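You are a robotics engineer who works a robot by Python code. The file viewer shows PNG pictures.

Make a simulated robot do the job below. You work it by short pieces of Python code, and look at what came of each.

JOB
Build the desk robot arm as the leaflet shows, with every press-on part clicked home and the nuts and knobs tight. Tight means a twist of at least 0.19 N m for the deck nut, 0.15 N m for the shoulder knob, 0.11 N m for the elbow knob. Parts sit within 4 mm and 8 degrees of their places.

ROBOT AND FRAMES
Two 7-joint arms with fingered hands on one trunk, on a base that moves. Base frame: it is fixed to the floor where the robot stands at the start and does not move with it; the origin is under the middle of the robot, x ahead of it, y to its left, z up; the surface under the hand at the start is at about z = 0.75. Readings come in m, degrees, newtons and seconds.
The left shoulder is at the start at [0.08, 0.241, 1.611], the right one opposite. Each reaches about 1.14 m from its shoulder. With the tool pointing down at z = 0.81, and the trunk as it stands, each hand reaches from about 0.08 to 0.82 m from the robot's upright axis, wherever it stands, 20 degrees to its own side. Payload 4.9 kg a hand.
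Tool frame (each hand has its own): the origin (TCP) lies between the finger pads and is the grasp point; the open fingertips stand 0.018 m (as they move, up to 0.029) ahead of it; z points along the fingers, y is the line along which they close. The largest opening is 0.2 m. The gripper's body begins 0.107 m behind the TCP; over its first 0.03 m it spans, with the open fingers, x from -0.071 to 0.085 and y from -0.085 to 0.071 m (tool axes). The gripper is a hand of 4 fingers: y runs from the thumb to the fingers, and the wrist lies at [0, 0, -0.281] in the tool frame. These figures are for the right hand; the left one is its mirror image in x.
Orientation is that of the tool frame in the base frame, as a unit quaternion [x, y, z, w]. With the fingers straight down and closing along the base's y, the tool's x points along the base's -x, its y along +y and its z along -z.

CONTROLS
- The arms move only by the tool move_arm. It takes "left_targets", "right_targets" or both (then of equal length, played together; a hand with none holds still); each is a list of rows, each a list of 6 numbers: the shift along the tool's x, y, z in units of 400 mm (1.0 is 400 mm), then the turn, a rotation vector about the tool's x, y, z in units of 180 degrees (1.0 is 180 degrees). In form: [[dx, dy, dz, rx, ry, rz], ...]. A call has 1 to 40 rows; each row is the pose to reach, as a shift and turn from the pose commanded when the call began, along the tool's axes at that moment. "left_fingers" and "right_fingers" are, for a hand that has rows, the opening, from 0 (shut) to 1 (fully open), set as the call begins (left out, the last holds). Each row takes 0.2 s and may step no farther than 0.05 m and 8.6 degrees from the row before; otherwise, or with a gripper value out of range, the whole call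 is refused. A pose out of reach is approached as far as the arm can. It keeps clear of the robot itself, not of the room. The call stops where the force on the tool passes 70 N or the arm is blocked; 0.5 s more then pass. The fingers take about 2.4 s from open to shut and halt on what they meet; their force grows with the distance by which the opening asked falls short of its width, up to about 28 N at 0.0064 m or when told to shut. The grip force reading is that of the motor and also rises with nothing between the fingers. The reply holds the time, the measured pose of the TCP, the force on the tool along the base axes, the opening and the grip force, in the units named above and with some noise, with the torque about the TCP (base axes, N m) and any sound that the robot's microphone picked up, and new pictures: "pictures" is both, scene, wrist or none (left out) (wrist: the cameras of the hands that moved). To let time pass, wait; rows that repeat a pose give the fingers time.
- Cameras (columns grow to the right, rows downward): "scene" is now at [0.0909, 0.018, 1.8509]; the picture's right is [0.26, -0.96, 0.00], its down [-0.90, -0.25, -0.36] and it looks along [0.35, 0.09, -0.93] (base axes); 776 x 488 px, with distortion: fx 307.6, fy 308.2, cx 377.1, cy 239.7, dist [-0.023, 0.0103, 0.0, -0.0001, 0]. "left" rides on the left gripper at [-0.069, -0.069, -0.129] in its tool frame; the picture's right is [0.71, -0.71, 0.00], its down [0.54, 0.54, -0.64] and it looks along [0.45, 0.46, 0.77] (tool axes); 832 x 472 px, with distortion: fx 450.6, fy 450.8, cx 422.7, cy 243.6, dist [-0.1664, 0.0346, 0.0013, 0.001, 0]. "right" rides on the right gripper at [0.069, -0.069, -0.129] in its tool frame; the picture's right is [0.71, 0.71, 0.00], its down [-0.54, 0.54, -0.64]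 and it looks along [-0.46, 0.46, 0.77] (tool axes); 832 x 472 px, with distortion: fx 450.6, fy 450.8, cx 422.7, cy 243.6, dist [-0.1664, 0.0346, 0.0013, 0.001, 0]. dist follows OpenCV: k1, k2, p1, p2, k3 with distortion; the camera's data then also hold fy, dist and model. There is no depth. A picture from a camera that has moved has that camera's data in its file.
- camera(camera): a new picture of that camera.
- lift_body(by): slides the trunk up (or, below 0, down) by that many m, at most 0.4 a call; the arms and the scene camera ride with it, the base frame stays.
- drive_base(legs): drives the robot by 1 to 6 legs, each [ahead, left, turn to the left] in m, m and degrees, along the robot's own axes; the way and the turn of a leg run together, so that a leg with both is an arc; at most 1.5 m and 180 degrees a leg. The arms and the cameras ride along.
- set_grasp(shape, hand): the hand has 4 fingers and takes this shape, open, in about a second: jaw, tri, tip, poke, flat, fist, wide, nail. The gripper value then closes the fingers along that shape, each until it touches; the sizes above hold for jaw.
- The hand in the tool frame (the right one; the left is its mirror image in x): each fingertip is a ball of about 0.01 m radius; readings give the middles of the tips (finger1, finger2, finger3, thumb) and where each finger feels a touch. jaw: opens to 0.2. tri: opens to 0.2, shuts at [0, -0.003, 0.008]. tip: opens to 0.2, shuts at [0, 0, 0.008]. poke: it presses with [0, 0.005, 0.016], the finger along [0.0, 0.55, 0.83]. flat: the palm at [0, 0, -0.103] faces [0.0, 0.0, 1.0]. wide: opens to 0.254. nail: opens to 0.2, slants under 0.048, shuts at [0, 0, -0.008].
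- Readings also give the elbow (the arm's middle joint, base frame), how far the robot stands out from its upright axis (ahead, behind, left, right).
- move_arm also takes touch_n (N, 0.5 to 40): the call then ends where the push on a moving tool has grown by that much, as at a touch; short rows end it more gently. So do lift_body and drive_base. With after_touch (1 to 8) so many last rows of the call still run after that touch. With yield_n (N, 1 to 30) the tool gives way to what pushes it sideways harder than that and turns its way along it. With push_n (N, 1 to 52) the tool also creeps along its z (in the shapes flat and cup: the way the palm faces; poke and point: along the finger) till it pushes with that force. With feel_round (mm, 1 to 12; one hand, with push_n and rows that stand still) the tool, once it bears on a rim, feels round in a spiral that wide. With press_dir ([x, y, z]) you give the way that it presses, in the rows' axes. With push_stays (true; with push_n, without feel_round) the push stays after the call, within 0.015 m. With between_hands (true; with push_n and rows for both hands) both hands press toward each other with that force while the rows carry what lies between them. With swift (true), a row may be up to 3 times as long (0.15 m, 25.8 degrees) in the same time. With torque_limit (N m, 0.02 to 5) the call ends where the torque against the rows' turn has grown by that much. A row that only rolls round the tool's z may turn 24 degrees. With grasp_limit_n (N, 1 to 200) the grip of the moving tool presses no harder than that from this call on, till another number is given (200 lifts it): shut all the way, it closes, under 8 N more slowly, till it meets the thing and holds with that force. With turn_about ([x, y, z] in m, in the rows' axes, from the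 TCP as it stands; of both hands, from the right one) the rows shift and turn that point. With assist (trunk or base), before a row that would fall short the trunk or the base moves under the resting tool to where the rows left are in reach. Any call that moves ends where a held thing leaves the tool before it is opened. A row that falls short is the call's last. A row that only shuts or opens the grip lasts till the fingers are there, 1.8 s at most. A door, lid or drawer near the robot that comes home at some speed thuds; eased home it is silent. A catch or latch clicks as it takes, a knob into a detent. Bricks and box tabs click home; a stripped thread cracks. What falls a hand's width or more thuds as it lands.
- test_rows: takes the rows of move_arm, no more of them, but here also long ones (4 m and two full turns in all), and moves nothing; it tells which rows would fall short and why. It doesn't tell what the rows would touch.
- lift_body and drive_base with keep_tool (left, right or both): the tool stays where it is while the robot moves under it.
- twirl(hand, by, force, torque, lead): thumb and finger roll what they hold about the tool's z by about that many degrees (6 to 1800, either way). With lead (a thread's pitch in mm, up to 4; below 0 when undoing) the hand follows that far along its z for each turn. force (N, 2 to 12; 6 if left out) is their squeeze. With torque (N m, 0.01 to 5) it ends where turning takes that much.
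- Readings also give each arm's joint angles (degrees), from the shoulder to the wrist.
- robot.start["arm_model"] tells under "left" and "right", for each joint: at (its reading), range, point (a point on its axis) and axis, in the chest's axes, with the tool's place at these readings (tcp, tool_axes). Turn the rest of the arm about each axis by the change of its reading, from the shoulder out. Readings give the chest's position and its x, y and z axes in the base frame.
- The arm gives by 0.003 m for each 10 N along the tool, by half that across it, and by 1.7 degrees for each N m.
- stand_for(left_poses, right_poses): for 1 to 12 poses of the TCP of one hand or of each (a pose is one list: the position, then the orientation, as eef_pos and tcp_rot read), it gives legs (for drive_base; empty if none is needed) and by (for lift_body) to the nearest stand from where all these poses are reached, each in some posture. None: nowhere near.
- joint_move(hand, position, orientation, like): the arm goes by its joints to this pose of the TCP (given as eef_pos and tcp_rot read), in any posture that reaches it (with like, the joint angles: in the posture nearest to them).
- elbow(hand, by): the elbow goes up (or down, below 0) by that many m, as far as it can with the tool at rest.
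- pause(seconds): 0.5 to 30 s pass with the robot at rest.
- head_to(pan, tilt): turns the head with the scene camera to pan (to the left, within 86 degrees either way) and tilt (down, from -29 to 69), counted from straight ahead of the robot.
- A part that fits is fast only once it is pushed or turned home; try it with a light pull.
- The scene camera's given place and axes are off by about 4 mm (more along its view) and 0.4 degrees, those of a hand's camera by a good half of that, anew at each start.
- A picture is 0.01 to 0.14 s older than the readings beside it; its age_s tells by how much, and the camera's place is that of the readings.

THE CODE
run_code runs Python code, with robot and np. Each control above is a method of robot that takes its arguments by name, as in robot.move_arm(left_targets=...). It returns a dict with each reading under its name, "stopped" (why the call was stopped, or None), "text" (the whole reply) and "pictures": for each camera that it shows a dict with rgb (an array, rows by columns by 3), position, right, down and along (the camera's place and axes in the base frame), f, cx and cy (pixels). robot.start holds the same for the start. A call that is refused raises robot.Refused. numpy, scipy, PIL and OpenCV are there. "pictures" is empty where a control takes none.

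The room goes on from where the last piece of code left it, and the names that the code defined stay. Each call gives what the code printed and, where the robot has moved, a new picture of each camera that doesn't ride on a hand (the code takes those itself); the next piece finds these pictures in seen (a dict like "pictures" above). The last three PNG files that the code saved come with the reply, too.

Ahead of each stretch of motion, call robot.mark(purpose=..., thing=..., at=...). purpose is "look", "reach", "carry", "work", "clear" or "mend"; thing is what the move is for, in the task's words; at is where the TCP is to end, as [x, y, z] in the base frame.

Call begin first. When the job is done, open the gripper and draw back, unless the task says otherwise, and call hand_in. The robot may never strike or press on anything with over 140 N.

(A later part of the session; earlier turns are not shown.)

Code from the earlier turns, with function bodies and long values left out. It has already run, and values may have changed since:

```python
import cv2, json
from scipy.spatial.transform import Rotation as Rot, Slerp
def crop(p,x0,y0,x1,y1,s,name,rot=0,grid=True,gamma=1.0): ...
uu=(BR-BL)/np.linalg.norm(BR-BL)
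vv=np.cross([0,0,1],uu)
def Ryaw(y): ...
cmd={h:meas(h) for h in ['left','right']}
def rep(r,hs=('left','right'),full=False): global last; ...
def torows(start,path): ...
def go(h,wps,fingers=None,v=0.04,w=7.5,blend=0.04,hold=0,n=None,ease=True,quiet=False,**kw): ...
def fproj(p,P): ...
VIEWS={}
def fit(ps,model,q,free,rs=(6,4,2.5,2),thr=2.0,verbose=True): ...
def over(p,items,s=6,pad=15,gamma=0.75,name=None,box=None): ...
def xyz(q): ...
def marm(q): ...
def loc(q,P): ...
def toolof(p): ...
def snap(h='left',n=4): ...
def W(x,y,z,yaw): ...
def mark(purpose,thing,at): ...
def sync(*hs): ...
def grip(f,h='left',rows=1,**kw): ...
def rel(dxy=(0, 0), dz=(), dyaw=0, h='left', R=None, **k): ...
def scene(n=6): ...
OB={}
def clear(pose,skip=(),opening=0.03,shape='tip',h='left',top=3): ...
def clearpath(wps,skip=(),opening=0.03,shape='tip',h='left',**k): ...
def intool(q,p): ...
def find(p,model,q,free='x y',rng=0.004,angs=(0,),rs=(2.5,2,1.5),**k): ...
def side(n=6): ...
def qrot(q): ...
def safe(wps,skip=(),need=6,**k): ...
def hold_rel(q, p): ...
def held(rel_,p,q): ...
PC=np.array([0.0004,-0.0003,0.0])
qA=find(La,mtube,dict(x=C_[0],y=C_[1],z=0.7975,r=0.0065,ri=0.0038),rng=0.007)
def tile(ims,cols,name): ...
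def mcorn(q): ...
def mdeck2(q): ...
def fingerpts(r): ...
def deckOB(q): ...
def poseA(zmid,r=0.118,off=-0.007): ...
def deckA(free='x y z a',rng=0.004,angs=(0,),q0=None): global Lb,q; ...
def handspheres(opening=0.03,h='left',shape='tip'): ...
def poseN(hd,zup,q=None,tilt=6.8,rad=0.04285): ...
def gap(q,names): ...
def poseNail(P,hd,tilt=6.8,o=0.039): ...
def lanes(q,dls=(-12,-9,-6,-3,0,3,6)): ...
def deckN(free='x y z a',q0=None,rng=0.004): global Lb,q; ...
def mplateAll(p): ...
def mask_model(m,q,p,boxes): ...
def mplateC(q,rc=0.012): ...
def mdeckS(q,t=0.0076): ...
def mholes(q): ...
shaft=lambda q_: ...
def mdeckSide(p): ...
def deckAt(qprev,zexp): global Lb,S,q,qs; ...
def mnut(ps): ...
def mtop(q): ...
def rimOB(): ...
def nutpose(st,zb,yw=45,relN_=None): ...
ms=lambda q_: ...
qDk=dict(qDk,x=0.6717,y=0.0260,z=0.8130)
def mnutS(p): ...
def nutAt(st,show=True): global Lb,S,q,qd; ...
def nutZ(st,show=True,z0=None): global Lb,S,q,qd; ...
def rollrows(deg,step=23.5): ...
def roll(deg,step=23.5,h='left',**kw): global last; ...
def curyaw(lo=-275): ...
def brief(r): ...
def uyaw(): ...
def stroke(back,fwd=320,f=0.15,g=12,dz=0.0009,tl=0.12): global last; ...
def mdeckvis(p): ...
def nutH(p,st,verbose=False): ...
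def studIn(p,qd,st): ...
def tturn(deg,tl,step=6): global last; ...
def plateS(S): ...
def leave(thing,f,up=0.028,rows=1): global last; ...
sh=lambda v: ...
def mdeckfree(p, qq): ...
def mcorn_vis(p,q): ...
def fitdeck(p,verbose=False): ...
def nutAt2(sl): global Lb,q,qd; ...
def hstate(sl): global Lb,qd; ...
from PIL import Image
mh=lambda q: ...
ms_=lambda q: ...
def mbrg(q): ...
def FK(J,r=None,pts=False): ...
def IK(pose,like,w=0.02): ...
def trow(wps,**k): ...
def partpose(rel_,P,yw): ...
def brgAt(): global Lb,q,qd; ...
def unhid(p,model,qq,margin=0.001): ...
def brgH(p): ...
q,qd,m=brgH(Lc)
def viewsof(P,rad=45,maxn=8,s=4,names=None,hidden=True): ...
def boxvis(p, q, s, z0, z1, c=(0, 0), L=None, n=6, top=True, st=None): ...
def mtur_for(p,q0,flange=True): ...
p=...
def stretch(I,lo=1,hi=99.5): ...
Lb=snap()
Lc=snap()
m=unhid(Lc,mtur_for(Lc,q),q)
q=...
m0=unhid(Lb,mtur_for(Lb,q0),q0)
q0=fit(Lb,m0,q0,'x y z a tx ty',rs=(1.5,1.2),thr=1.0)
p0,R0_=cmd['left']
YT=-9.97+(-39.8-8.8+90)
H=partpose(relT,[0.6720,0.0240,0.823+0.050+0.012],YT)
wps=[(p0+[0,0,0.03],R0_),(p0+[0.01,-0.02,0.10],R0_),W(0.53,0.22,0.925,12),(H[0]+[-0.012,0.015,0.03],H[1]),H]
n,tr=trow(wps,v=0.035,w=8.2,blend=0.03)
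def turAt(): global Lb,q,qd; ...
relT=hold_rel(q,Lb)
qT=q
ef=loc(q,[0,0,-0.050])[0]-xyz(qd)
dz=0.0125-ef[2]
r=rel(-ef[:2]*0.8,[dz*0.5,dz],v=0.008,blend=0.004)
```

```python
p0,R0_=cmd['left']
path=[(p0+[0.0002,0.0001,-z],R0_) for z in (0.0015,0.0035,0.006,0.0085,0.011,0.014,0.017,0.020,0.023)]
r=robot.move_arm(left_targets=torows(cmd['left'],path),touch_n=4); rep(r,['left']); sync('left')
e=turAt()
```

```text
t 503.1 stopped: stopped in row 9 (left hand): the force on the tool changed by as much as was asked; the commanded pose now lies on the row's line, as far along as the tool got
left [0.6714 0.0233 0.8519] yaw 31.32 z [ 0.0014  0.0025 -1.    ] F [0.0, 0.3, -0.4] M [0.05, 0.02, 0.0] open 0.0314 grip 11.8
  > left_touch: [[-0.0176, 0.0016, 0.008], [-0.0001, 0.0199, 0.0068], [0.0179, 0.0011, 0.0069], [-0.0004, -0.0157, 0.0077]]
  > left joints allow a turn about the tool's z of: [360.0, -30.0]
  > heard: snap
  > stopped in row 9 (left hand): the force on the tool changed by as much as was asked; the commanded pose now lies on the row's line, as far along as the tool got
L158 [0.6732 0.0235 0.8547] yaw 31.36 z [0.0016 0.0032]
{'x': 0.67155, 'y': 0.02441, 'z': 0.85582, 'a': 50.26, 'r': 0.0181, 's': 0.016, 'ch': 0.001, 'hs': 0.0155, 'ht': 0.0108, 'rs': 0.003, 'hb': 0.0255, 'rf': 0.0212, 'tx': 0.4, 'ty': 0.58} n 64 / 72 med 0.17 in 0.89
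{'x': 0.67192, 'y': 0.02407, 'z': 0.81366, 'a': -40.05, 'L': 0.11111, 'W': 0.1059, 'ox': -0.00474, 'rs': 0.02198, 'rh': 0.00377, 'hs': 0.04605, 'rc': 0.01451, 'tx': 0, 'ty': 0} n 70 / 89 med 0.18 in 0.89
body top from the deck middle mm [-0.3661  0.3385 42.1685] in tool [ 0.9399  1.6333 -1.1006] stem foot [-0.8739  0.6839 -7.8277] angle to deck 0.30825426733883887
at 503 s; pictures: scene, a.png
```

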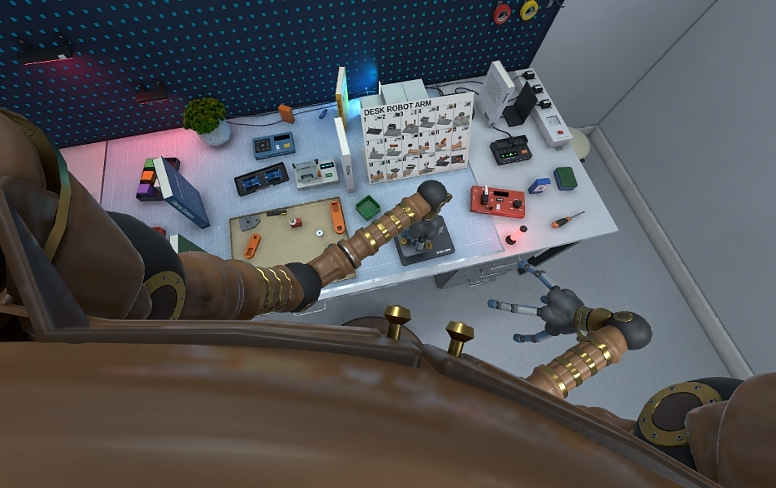

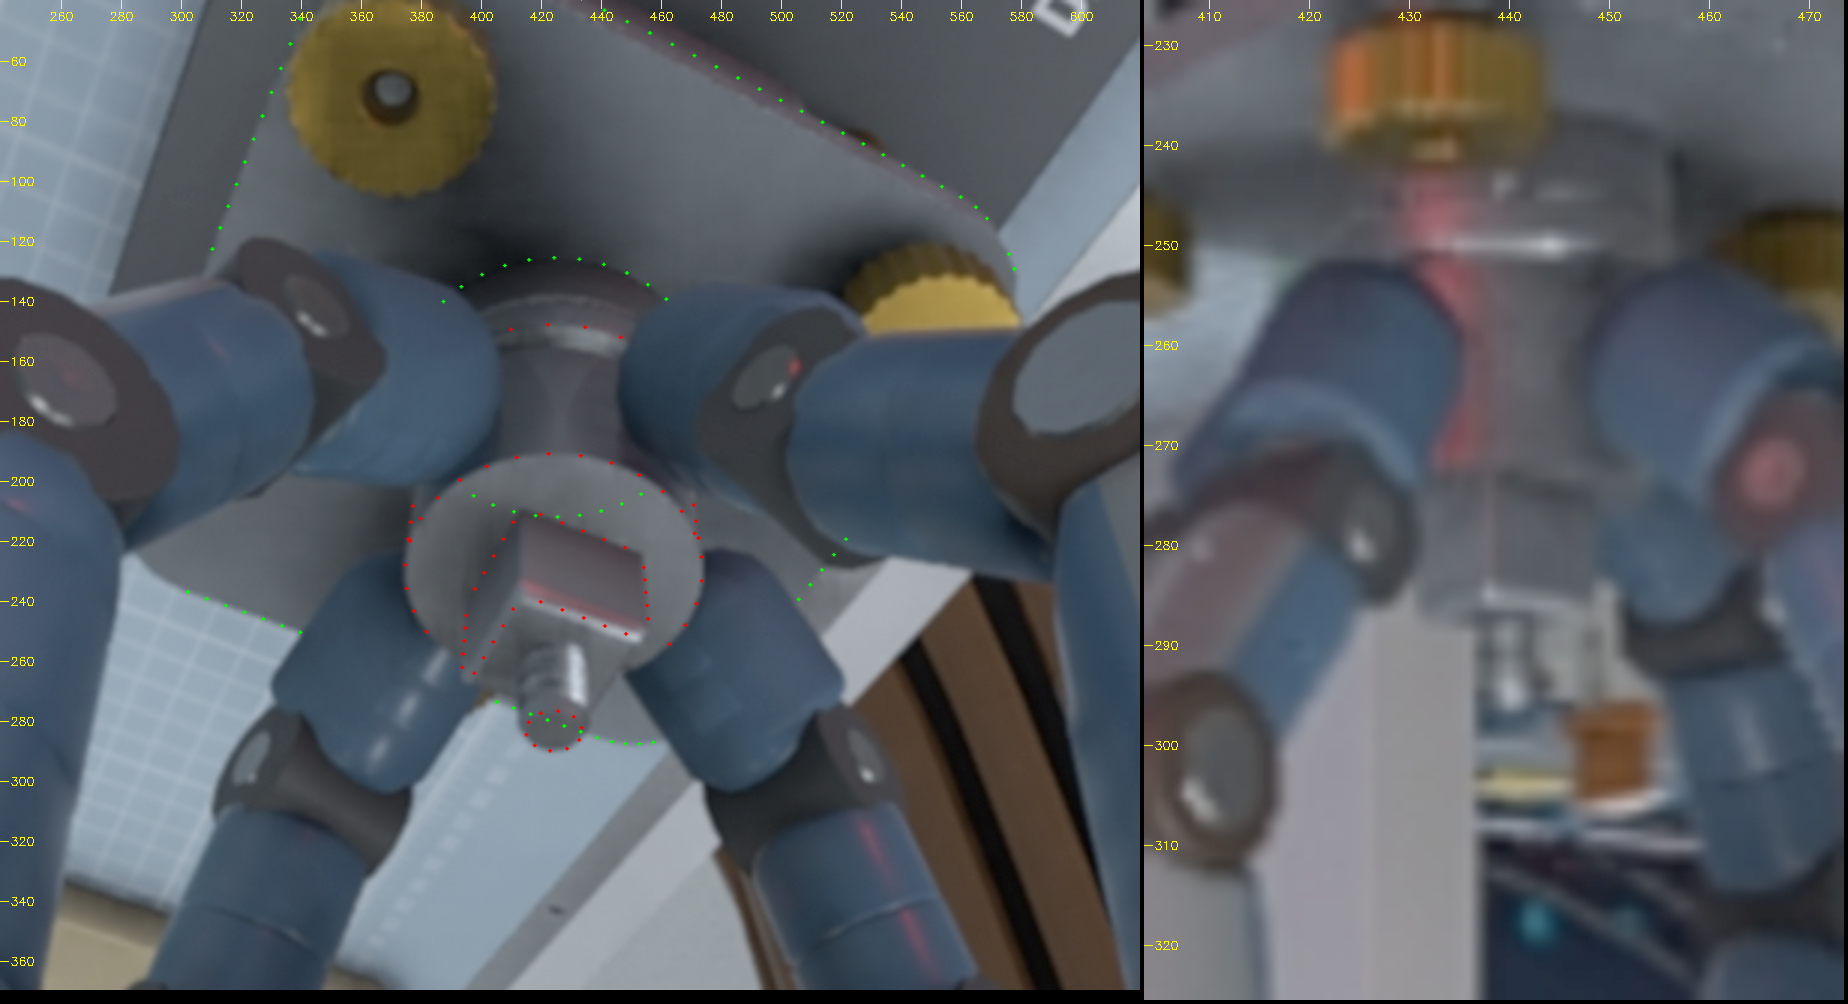

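```python
qTs=dict(q); ZT=0.813+0.0422; print('turret body top',ZT)
vs=viewsof([0.594,0.328,0.768]); print([(round(float(d),2),n,uv.round().tolist()) for d,n,uv in vs][:40])
ims=[]
for d,n,uv in [v for v in vs if v[1][0]=='L'][:36:3]:
    k=int(0.09*450/d); x0,y0=int(uv[0])-k,int(uv[1])-k; I=crop(VIEWS[n],x0,y0,x0+2*k,y0+2*k,max(1,int(230/k)),None,gamma=0.8).resize((460,460)); a=np.array(I); cv2.putText(a,n,(200,450),0,0.8,(255,0,0),2); ims.append(Image.fromarray(a))
tile(ims,4,'a.png')
S=scene(); crop(S,305,185,375,255,14,'b.png',gamma=0.8)
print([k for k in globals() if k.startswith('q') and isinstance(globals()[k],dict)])
```

```text
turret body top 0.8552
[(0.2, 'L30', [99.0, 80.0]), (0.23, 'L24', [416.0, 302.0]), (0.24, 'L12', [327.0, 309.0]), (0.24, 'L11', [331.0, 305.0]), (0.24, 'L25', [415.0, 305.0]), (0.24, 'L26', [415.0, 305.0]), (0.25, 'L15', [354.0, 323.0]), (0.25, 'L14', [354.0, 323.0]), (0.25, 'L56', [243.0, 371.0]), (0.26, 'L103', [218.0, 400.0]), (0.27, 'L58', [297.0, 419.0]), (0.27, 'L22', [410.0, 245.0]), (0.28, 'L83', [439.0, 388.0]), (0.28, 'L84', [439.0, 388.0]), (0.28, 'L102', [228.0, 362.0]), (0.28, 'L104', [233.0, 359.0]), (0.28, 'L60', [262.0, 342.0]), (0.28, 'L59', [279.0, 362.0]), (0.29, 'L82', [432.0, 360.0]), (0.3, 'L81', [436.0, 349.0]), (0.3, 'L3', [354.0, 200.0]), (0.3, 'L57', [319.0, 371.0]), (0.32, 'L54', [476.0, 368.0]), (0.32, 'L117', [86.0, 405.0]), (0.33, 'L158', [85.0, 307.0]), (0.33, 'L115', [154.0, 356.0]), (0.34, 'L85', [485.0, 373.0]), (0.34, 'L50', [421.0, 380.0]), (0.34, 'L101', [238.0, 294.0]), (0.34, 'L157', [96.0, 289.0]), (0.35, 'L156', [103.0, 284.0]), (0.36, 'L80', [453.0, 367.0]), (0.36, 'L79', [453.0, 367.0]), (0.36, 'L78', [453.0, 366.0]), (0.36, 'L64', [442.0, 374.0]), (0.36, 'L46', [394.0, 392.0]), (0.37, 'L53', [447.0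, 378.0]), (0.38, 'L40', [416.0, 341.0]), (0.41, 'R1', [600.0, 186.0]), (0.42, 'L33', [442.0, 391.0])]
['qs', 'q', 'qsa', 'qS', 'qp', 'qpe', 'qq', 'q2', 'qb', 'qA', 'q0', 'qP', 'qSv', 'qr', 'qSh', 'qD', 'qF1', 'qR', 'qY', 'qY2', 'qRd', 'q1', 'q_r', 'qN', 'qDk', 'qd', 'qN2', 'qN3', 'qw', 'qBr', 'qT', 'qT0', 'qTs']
at 503 s; pictures: a.png, b.png
```

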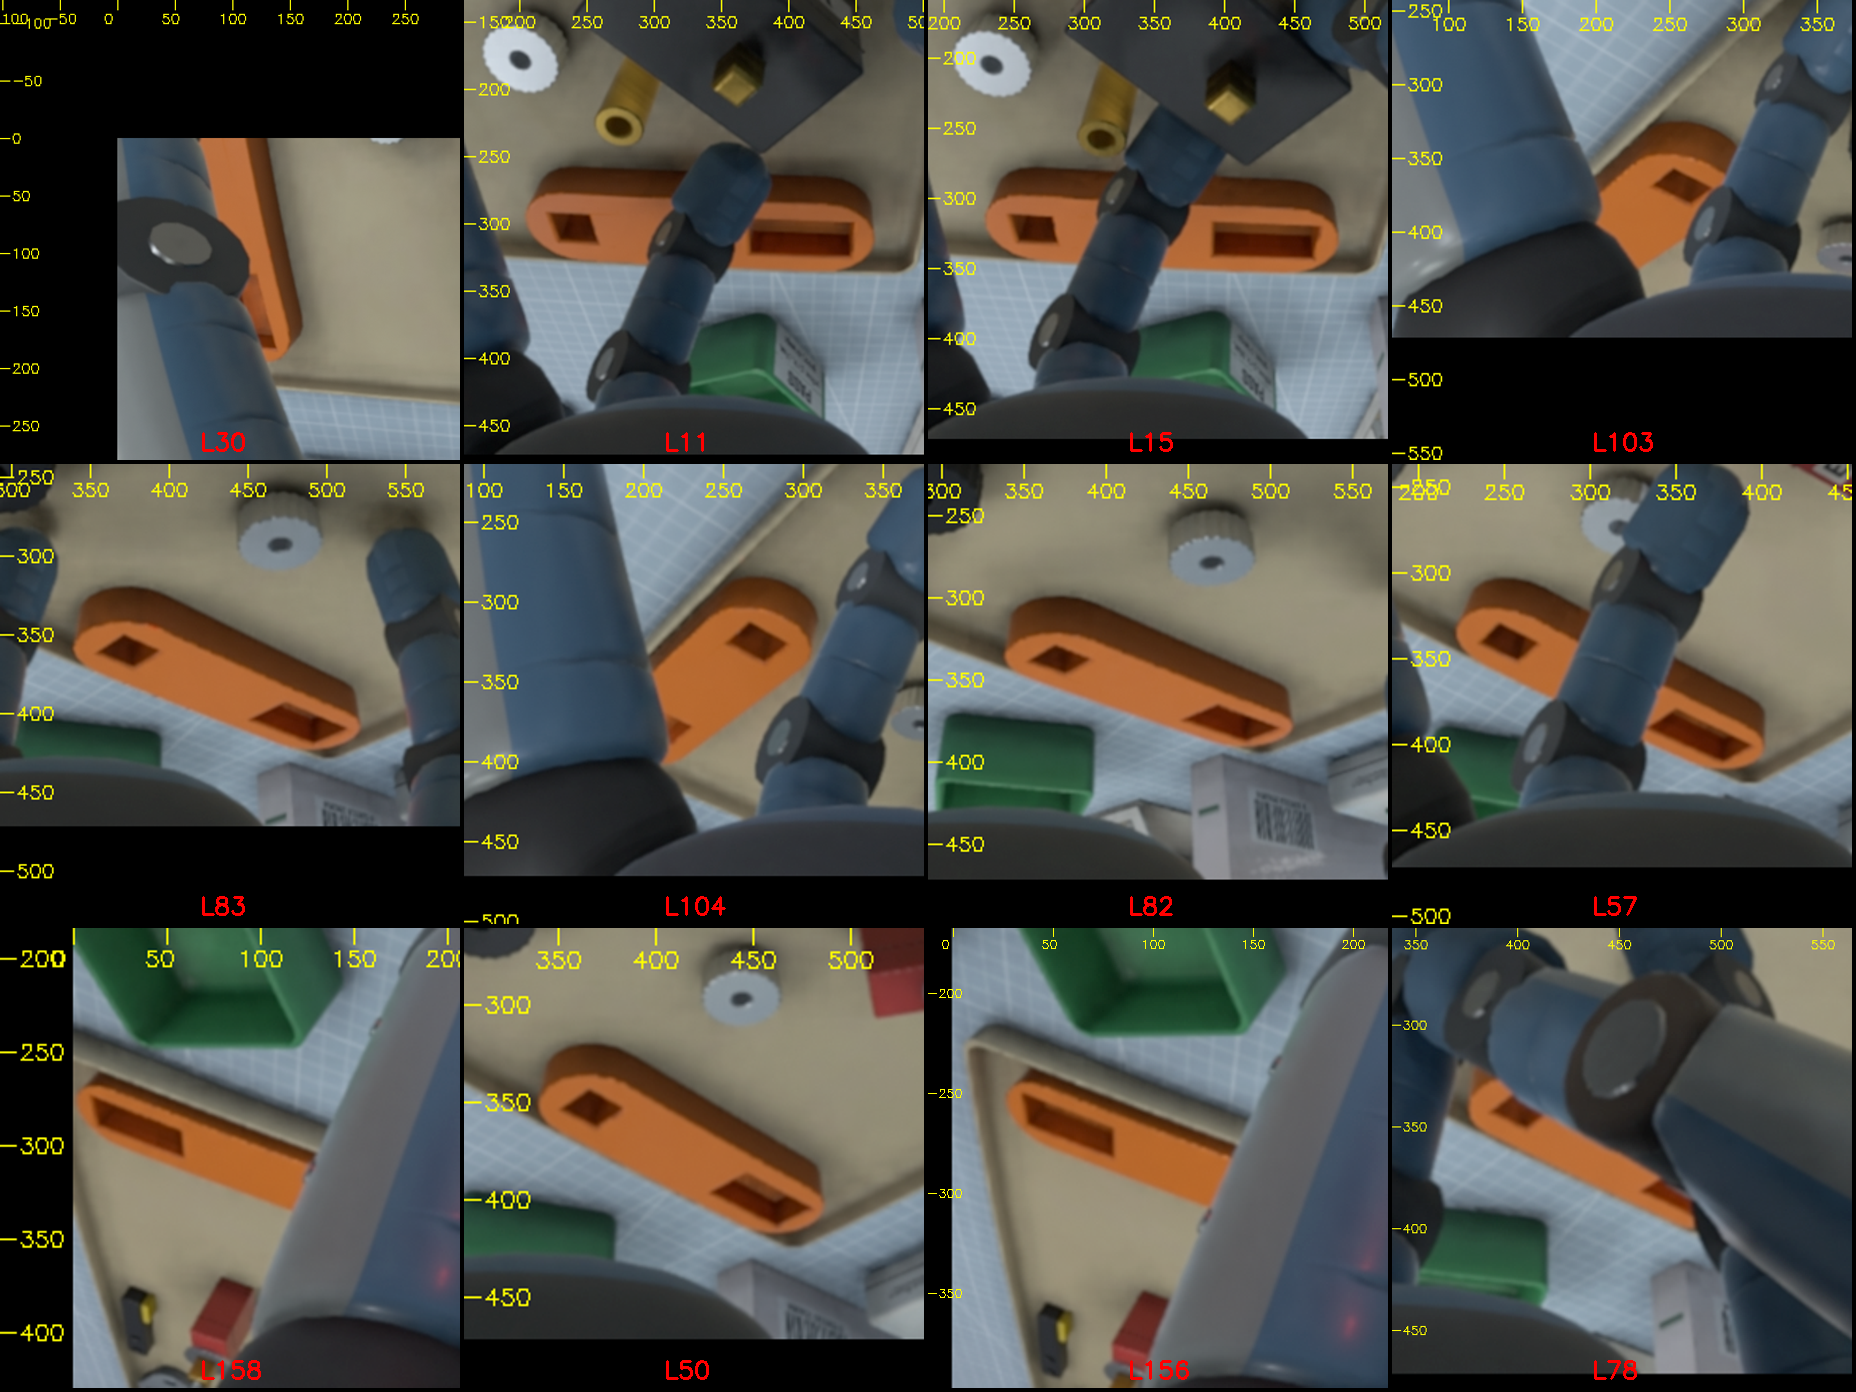

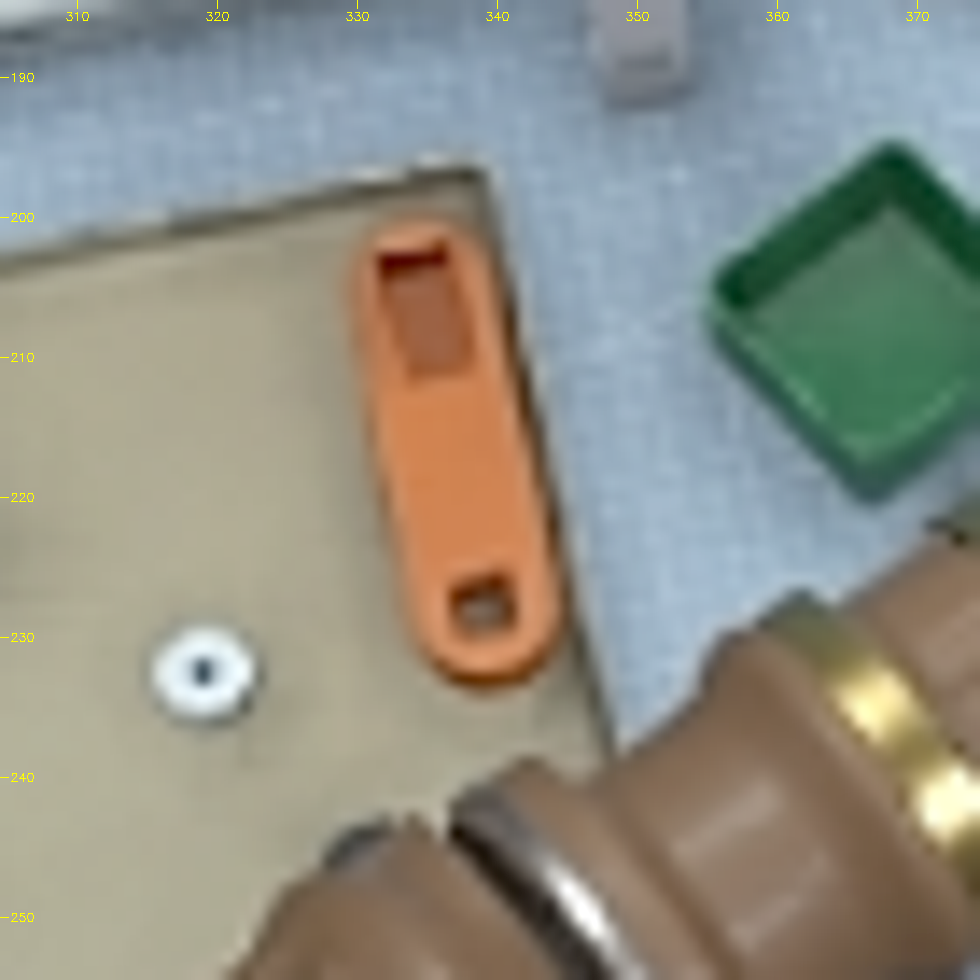

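```python
print(qA)
OB['turret']=np.array([[0.6718,0.0240,0.0212,0.830],[0.6718,0.0240,0.0182,ZT],[0.6718,0.0240,0.0115,ZT+0.0155],[0.6718,0.0240,0.004,ZT+0.0265]])
qU=dict(qA); ims=[]
for nm in ('L83','L82','L50','L156'):
    p=VIEWS[nm]; m=unhid(p,marm,qU) if 'r' in p and 'left_opening' in p['r'] else marm
    q=find(p,m,qU,'x y a',rng=0.005,rs=(3,2)); ims.append(over(p,[(m,q)],s=4,pad=25))
qU2=fit([VIEWS[n] for n in ('L83','L82','L50')],marm,qU,'x y z a R D s pl pw px',rs=(4,3,2,1.5))
tile(ims,2,'a.png')
uvq=lambda P:(round(float(np.dot(P[:2],uu[:2])),4),round(float(np.dot(P[:2],vv[:2])),4))
p=VIEWS['L156']; print('hole',uvq(xyz(qU2)),'end',uvq(loc(qU2,[qU2['D'],0,0])[0]))
crop(p,10,200,170,330,9,'b.png',gamma=0.8)
```

```text
{'x': 0.24965640185156934, 'y': 0.5285766308733347, 'z': 0.7975, 'r': 0.0065, 'ri': 0.0038}
Traceback (most recent call last):
  File "code219", line 5, in <module>
    p=VIEWS[nm]; m=unhid(p,marm,qU) if 'r' in p and 'left_opening' in p['r'] else marm
                   ~~~~~^^^^^^^^^^^
  File "code207", line 2, in unhid
    P,T=model(qq); t,R=toolof(p); r=p['r']
        ~~~~~^^^^
  File "code16", line 3, in marm
    R=q['R'];D=q['D']
      ~^^^^^
KeyError: 'R'
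at 503 s; pictures: none, as the robot has not moved
```

```python
qU=dict(x=0.561,y=0.291,z=0.768,a=48,R=0.0195,D=0.099,s=0.0165,pl=0.040,pw=0.0205,px=0.090); ims=[]
for nm in ('L83','L82','L50','L156'):
    p=VIEWS[nm]
    q=find(p,marm,qU,'x y a',rng=0.005,rs=(3,2)); ims.append(over(p,[(marm,q)],s=4,pad=25))
qU2=fit([VIEWS[n] for n in ('L83','L82','L50','L156')],marm,qU,'x y z a R D s pl pw px',rs=(4,3,2,1.5))
tile(ims,2,'a.png')
uvq=lambda P:(round(float(np.dot(P[:2],uu[:2])),4),round(float(np.dot(P[:2],vv[:2])),4))
p=VIEWS['L156']; print('hole',uvq(xyz(qU2)),'end',uvq(loc(qU2,[qU2['D'],0,0])[0]))
crop(p,10,200,170,330,9,'b.png',gamma=0.8)
```

```text
{'x': 0.56068, 'y': 0.29076, 'z': 0.768, 'a': 47.79, 'R': 0.0195, 'D': 0.099, 's': 0.0165, 'pl': 0.04, 'pw': 0.0205, 'px': 0.09} n 99 / 100 med 0.25 in 0.88
{'x': 0.56269, 'y': 0.29214, 'z': 0.768, 'a': 47.68, 'R': 0.0195, 'D': 0.099, 's': 0.0165, 'pl': 0.04, 'pw': 0.0205, 'px': 0.09} n 100 / 100 med 0.34 in 0.85
{'x': 0.56171, 'y': 0.28896, 'z': 0.768, 'a': 47.75, 'R': 0.0195, 'D': 0.099, 's': 0.0165, 'pl': 0.04, 'pw': 0.0205, 'px': 0.09} n 98 / 100 med 0.34 in 0.71
{'x': 0.56236, 'y': 0.29156, 'z': 0.768, 'a': 48.93, 'R': 0.0195, 'D': 0.099, 's': 0.0165, 'pl': 0.04, 'pw': 0.0205, 'px': 0.09} n 65 / 100 med 0.29 in 0.88
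{'x': 0.56, 'y': 0.29042, 'z': 0.76853, 'a': 47.8, 'R': 0.01988, 'D': 0.10062, 's': 0.01618, 'pl': 0.04109, 'pw': 0.01989, 'px': 0.09144} n 298 / 400 med 0.29 in 0.77
hole (0.2059, 0.5963) end (0.2035, 0.6969)
at 503 s; pictures: a.png, b.png
```

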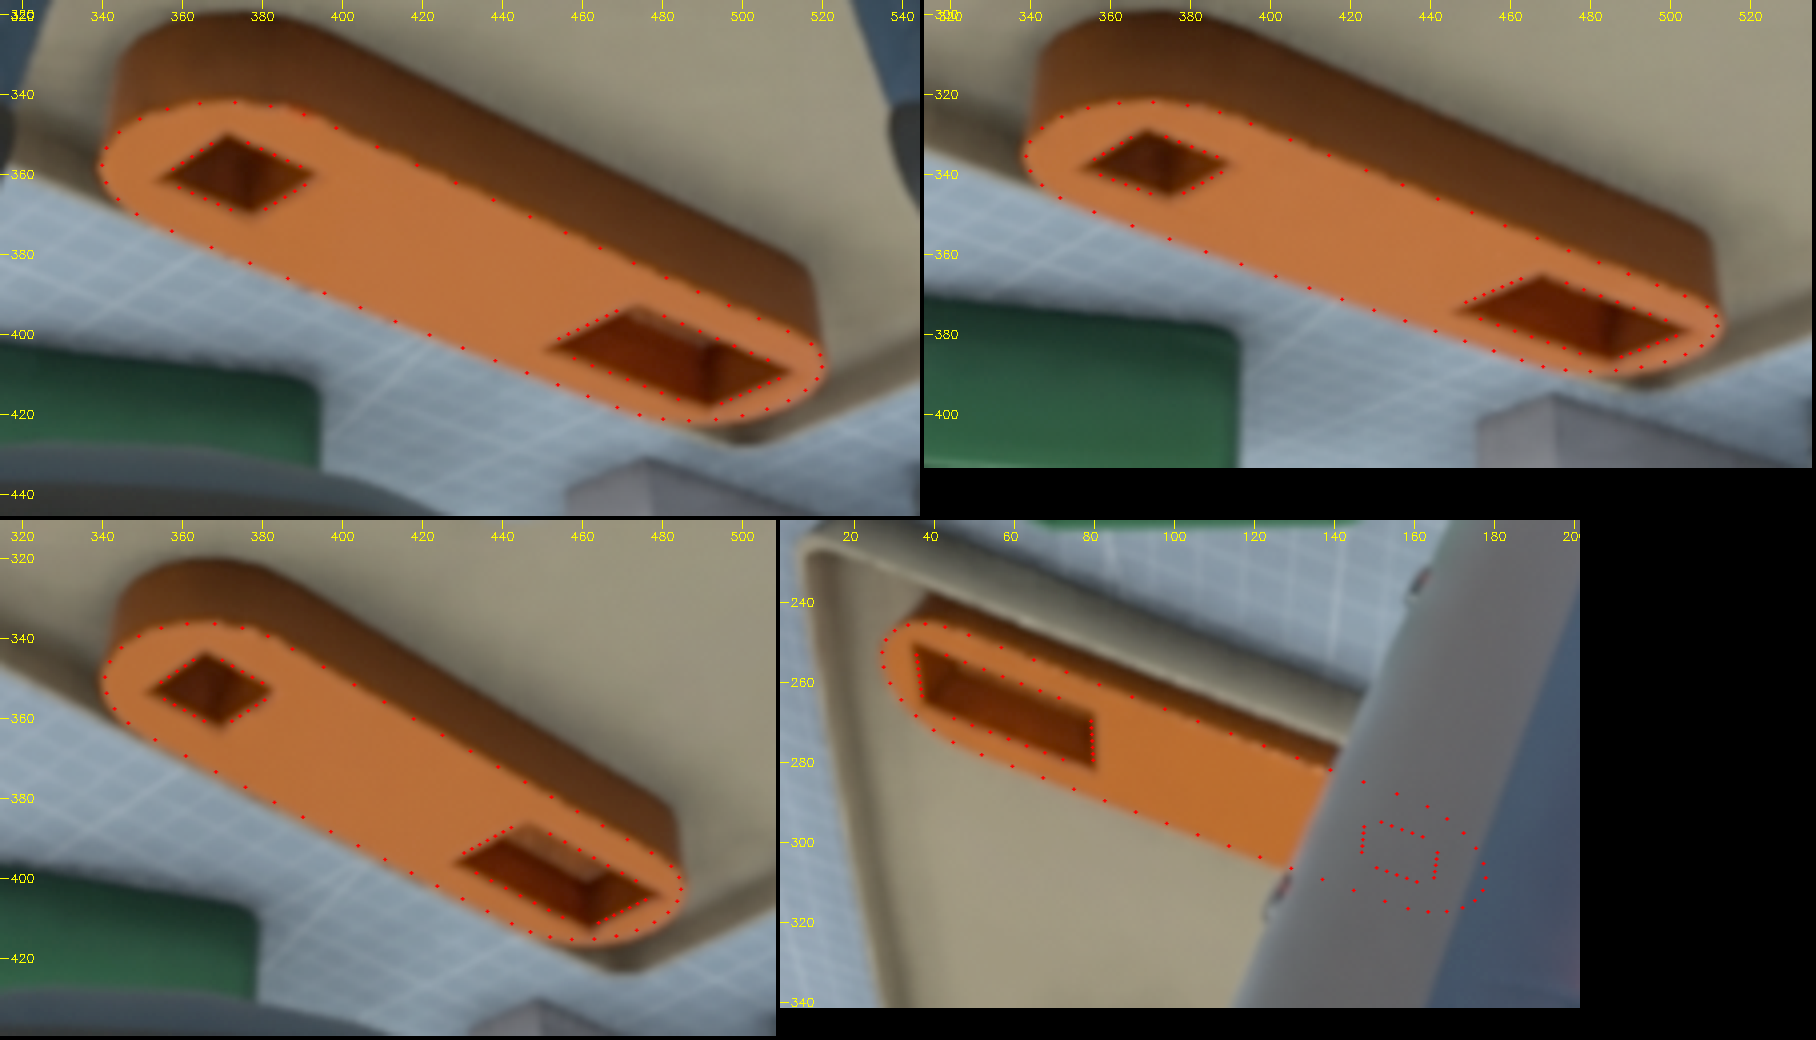

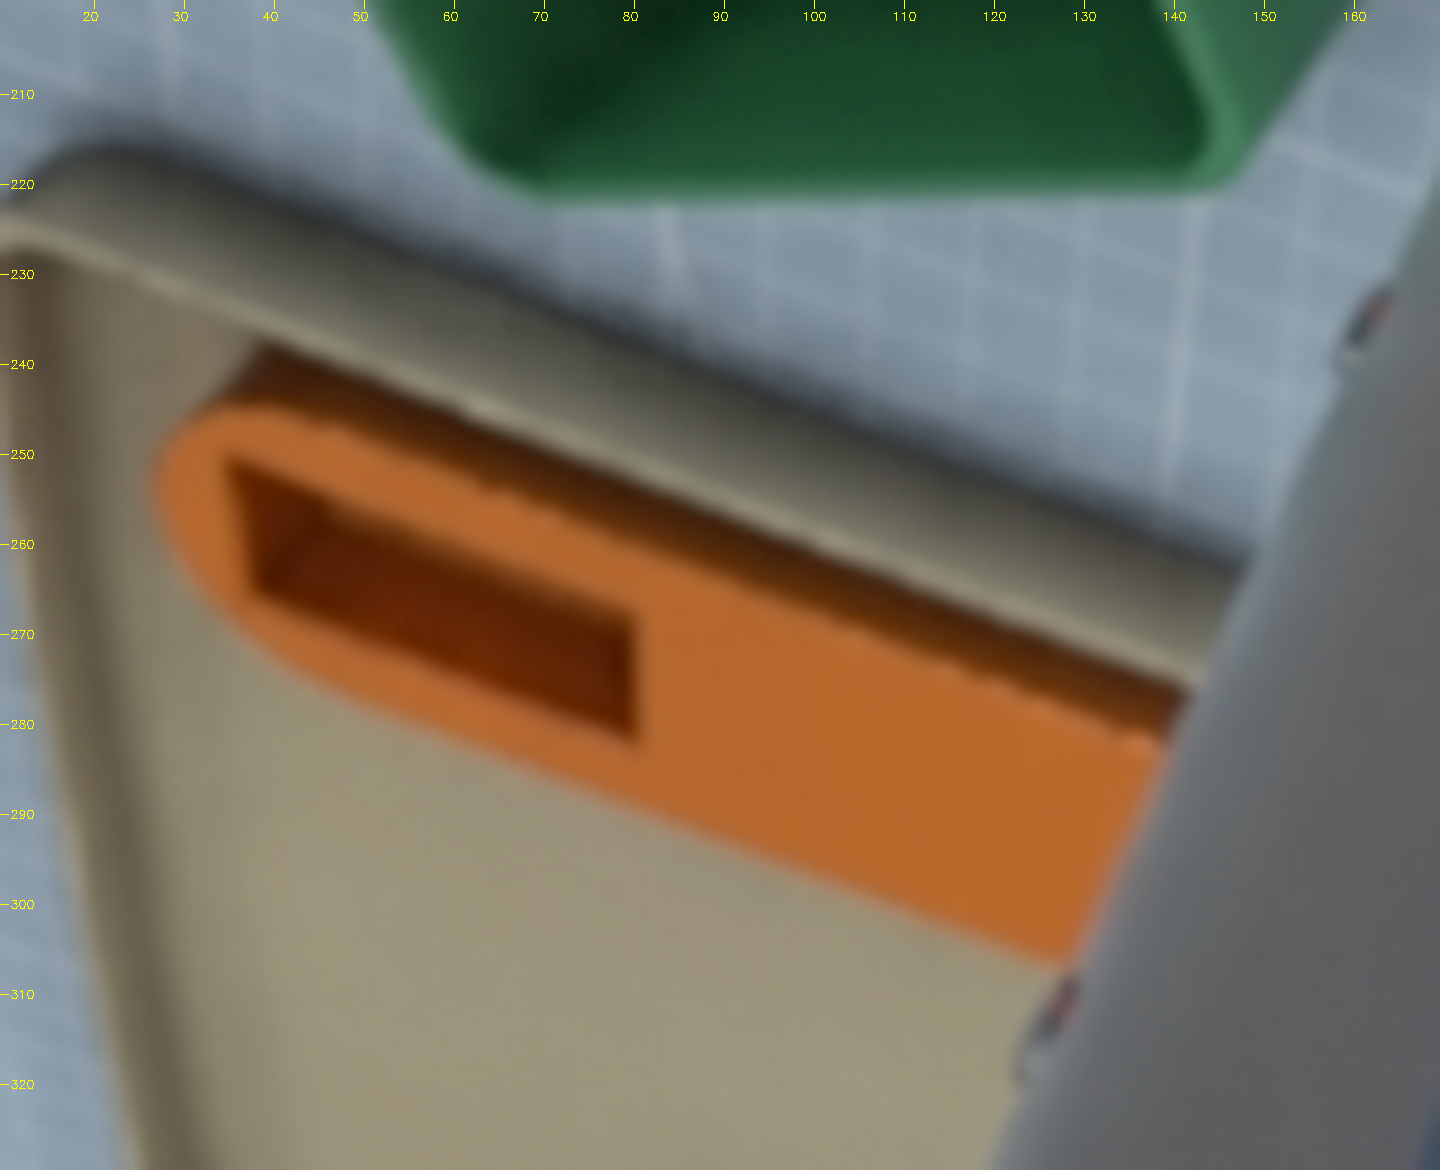

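```python
qU=dict(qU2,x=0.5606,y=0.2906,z=0.7683,R=0.0198,D=0.100,s=0.0163,pl=0.0408,pw=0.0202,px=0.091)
def rakepose(q,zup,dy=0.0,tilt=10,half=0.0415,dyaw=0):
    ax=loc(q,[1,0,0])[0]-xyz(q); R=Rot.from_rotvec(ax*np.radians(tilt))*Ryaw(q['a']-135+dyaw)
    # tool-frame middle of the two low fingertips
    tips=np.array([[1,0,0],[0,1,0],[-1,0,0],[0,-1,0]])*half*2**0.5+[0,0,0.008]; low=np.argsort(R.apply(tips)[:,2])[:2]
    M=loc(q,[half,dy,0.0115+zup])[0]; return (M-R.apply(tips[low].mean(0)+PC),R)
for dy in (0,0.015,0.032):
    P=rakepose(qU,-0.004,dy); print(dy,P[0],clear(P,('uarm',),0.099,'jaw',top=4))
for du,c in [(0.030,0.055),(0.032,0.055),(0.030,0.06),(0.034,0.06)]:
    g=loc(qU,[c,du,0])[0]; print(du,c,clear(W(g[0],g[1],0.7745,qU['a']-135),('uarm',),0.076,'jaw',top=4))
print(OB['silver'],OB['black'],OB['bin'])
sync('left'); p0,R0_=cmd['left']; H=rakepose(qU,0.022)
wps=[(p0+[0,0,0.058],R0_),W(0.60,0.14,0.915,-25),(H[0]+[0.005,-0.02,0.05],H[1]),H]
print(clearpath(wps,('turret',),0.099,'jaw',blend=0.02),clearpath(wps,(),0.05,'jaw',blend=0.02)); print(trow(wps,w=8.3,blend=0.02))
```

```text
0 [0.5595 0.3475 0.7908] [(11, 'rim'), (11, 'silver'), (37, 'bin'), (41, 'whitebook')]
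0.015 [0.5484 0.3576 0.7908] [(12, 'silver'), (22, 'rim'), (37, 'red'), (48, 'black')]
0.032 [0.5358 0.369  0.7908] [(22, 'silver'), (23, 'red'), (35, 'rim'), (41, 'black')]
0.03 0.055 [(-2, 'silver'), (4, 'rim'), (38, 'whitebook'), (39, 'bin')]
0.032 0.055 [(-3, 'silver'), (6, 'rim'), (39, 'whitebook'), (40, 'bin')]
0.03 0.06 [(1, 'silver'), (4, 'rim'), (35, 'whitebook'), (41, 'bin')]
0.034 0.06 [(0, 'silver'), (7, 'rim'), (38, 'whitebook'), (44, 'bin')]
[[0.5028 0.3421 0.0125 0.768 ]] [[0.482  0.2665 0.0168 0.767 ]] [[0.6836 0.265  0.047  0.792 ]]
[(13, 'studS'), (14, 'studB'), (18, 'studF'), (21, 'uarm')] [(5, 'turret'), (13, 'studS'), (15, 'studB'), (16, 'studF')]
(20, 'every row is in reach')
at 503 s; pictures: scene
```

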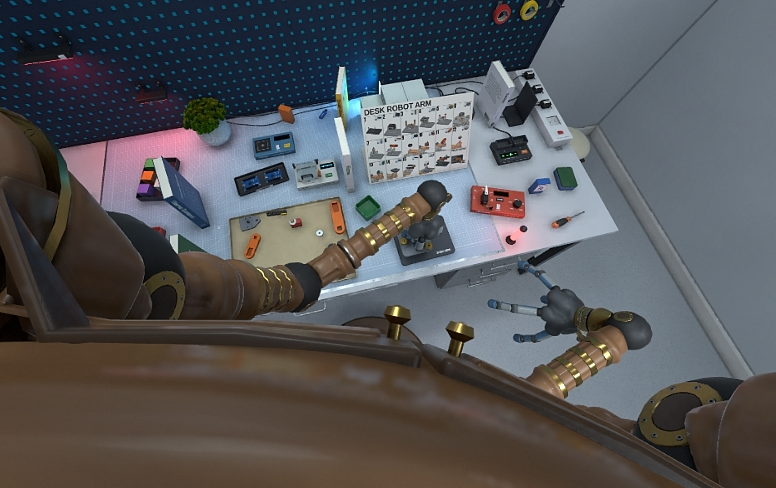

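```python
def armclear(q,skip=('uarm',)):
    C=loc(q,[[x,0,0] for x in np.linspace(0,q['D'],11)])[:,:2]; out=[]
    for n,o in OB.items():
        if n in skip: continue
        out.append((round(float((np.linalg.norm(C[:,None]-o[None,:,:2],axis=2)-o[None,:,2]).min()-q['R'])*1000),n))
    return min(out)
res=[]
for du in (0.020,0.026,0.032,0.038,0.044):
  for dv in (0,0.006,0.012,0.02,0.03):
    for da in (0,8,16,24,32,40,50):
        P=xyz(qU)[:2]-uu[:2]*du+vv[:2]*dv; q1=dict(qU,x=P[0],y=P[1],a=qU['a']+da); ac=armclear(q1)
        if ac[0]<3: continue
        for c in (0.03,0.04,0.05,0.06):
            g=loc(q1,[c,0,0])[0]; cl=clear(W(g[0],g[1],0.7745,q1['a']-135),('uarm',),0.076,'jaw',top=1)[0]
            res.append((c,min(cl[0],ac[0]+3),du,dv,da,cl,ac))
for c in (0.03,0.04,0.05,0.06):
    for x in sorted([r_ for r_ in res if r_[0]==c],key=lambda x:-x[1])[:5]: print(x)
```

```text
(0.03, 7, 0.032, 0.012, 50, (7, 'silver'), (8, 'silver'))
(0.03, 6, 0.026, 0.006, 50, (6, 'rim'), (7, 'silver'))
(0.03, 6, 0.026, 0.012, 50, (6, 'rim'), (11, 'silver'))
(0.03, 6, 0.026, 0.02, 50, (6, 'rim'), (18, 'silver'))
(0.03, 6, 0.026, 0.03, 50, (6, 'rim'), (17, 'rim'))
(0.04, 7, 0.02, 0, 50, (7, 'rim'), (6, 'silver'))
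(0.04, 7, 0.02, 0.006, 50, (7, 'rim'), (10, 'silver'))
(0.04, 7, 0.02, 0.012, 50, (7, 'rim'), (15, 'silver'))
(0.04, 7, 0.02, 0.02, 50, (7, 'rim'), (21, 'rim'))
(0.04, 6, 0.02, 0.03, 50, (6, 'red'), (17, 'rim'))
(0.05, 4, 0.02, 0, 50, (4, 'silver'), (6, 'silver'))
(0.05, 1, 0.02, 0.006, 50, (1, 'silver'), (10, 'silver'))
(0.05, 1, 0.02, 0.03, 40, (1, 'rim'), (5, 'rim'))
(0.05, 0, 0.02, 0.012, 50, (0, 'silver'), (15, 'silver'))
(0.05, 0, 0.02, 0.02, 32, (0, 'silver'), (7, 'rim'))
(0.06, 5, 0.032, 0.006, 0, (5, 'rim'), (5, 'rim'))
(0.06, 5, 0.038, 0.006, 0, (5, 'silver'), (5, 'rim'))
(0.06, 3, 0.044, 0.012, 16, (3, 'silver'), (3, 'rim'))
(0.06, 2, 0.02, 0.012, 16, (2, 'rim'), (4, 'rim'))
(0.06, 2, 0.026, 0.006, 8, (2, 'silver'), (7, 'rim'))
at 503 s; pictures: none, as the robot has not moved
```

```python
res=[]
def qmov(du,dv,da):
    P=xyz(qU)[:2]-uu[:2]*du+vv[:2]*dv; return dict(qU,x=P[0],y=P[1],a=qU['a']+da)
for du in (0.014,0.020,0.026,0.032,0.038):
  for dv in (0.005,0.012,0.02,0.028,0.036):
    for da in (45,52,60,68,76):
        q1=qmov(du,dv,da); ac=armclear(q1)
        if ac[0]<6: continue
        for c in (0.03,0.036):
            g=loc(q1,[c,0,0])[0]; cl=clear(W(g[0],g[1],0.7745,q1['a']-135),('uarm',),0.076,'jaw',top=1)[0]
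            if cl[0]<6: continue
            sw=min(clear(rakepose(qmov(du*k,dv*k,da*k),-0.004),('uarm',),0.099,'jaw',top=1)[0] for k in (0.25,0.5,0.75,1)); sa=min(armclear(qmov(du*k,dv*k,da*k)) for k in (0.25,0.5,0.75))
            res.append((min(cl[0],ac[0],sw[0]),c,du,dv,da,cl,ac,sw,sa))
for x in sorted(res,key=lambda x:-x[0])[:14]: print(x)
```

```text
(3, 0.036, 0.02, 0.005, 52, (6, 'rim'), (8, 'silver'), (3, 'red'), (7, 'rim'))
(3, 0.036, 0.02, 0.012, 52, (6, 'rim'), (14, 'silver'), (3, 'red'), (7, 'rim'))
(2, 0.036, 0.014, 0.036, 68, (7, 'rim'), (15, 'red'), (2, 'red'), (5, 'rim'))
(2, 0.036, 0.02, 0.02, 52, (6, 'rim'), (20, 'silver'), (2, 'red'), (7, 'rim'))
(2, 0.036, 0.02, 0.028, 68, (7, 'silver'), (6, 'red'), (2, 'red'), (6, 'rim'))
(2, 0.036, 0.026, 0.005, 45, (7, 'silver'), (9, 'silver'), (2, 'red'), (8, 'rim'))
(1, 0.036, 0.02, 0.02, 60, (9, 'rim'), (14, 'red'), (1, 'red'), (7, 'rim'))
(1, 0.036, 0.02, 0.028, 60, (8, 'rim'), (18, 'red'), (1, 'red'), (6, 'rim'))
(0, 0.036, 0.02, 0.036, 60, (8, 'rim'), (21, 'rim'), (0, 'red'), (6, 'rim'))
(0, 0.03, 0.02, 0.036, 68, (8, 'rim'), (10, 'red'), (0, 'red'), (6, 'rim'))
(0, 0.036, 0.02, 0.036, 68, (12, 'rim'), (10, 'red'), (0, 'red'), (6, 'rim'))
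(0, 0.03, 0.026, 0.012, 52, (7, 'rim'), (10, 'silver'), (0, 'red'), (8, 'rim'))
(0, 0.036, 0.026, 0.012, 52, (8, 'silver'), (10, 'silver'), (0, 'red'), (8, 'rim'))
(0, 0.03, 0.026, 0.02, 52, (6, 'rim'), (17, 'silver'), (0, 'red'), (8, 'rim'))
at 503 s; pictures: none, as the robot has not moved
```

```python
u=leave('turret',0.24,up=0.058)
H=rakepose(qU,0.020)
mark('reach','upper arm',rakepose(qU,-0.004)[0])
wps=[u,W(0.60,0.14,0.915,-25),(H[0]+[0.005,-0.02,0.05],H[1]),H]
safe(wps,('turret',),opening=0.099,shape='jaw',blend=0.02)
r=go('left',wps,fingers=0.495,v=0.035,w=8.3,blend=0.02); print(r['left_fingertips'])
La=snap(); m=unhid(La,marm,qU); q=find(La,m,qU,'x y a',rng=0.005,rs=(3,2)); q=fit(La,m,q,'x y z a',rs=(2,1.5))
over(La,[(m,q)],s=2,box=(0,0,832,472),name='a.png')
def tipsIn(q,p):
    t,R=toolof(p); T=t+R.apply(np.array(p['r']['left_fingertips'])+PC); return np.round(qrot(q).inv().apply(T-xyz(q))*1000,1)
print(tipsIn(q,La))
```

```text
clearance [(13, 'studS'), (14, 'studB'), (18, 'studF'), (19, 'uarm')]
t 509.3 stopped: None
left [0.5581 0.3465 0.8114] yaw -86.80 z [-0.1297  0.1153 -0.9848] F [0.5, 0.3, 0.7] M [0.01, -0.02, -0.03] open 0.0978 grip 0.1
  > left joints allow a turn about the tool's z of: [150.0, -190.0]
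[[-0.0591, -0.0003, 0.0089], [0.0001, 0.0586, 0.0075], [0.0591, 0.0003, 0.0077], [0.0, -0.0591, 0.0079]]
L159 [0.5589 0.3474 0.8134] yaw -86.81 z [-0.13    0.1189]
{'x': 0.5607, 'y': 0.2925, 'z': 0.7683, 'a': 47.78, 'R': 0.0198, 'D': 0.1, 's': 0.0163, 'pl': 0.0408, 'pw': 0.0202, 'px': 0.091} n 57 / 67 med 0.36 in 0.65
{'x': 0.55983, 'y': 0.2915, 'z': 0.77024, 'a': 47.66, 'R': 0.0198, 'D': 0.1, 's': 0.0163, 'pl': 0.0408, 'pw': 0.0202, 'px': 0.091} n 56 / 67 med 0.32 in 0.86
[[-1.2 -0.6 27.1]
 [82.3 -0.5 28.6]
 [82.7 81.2 43. ]
 [-1.1 81.3 42.8]]
at 509 s; pictures: scene, a.png
```

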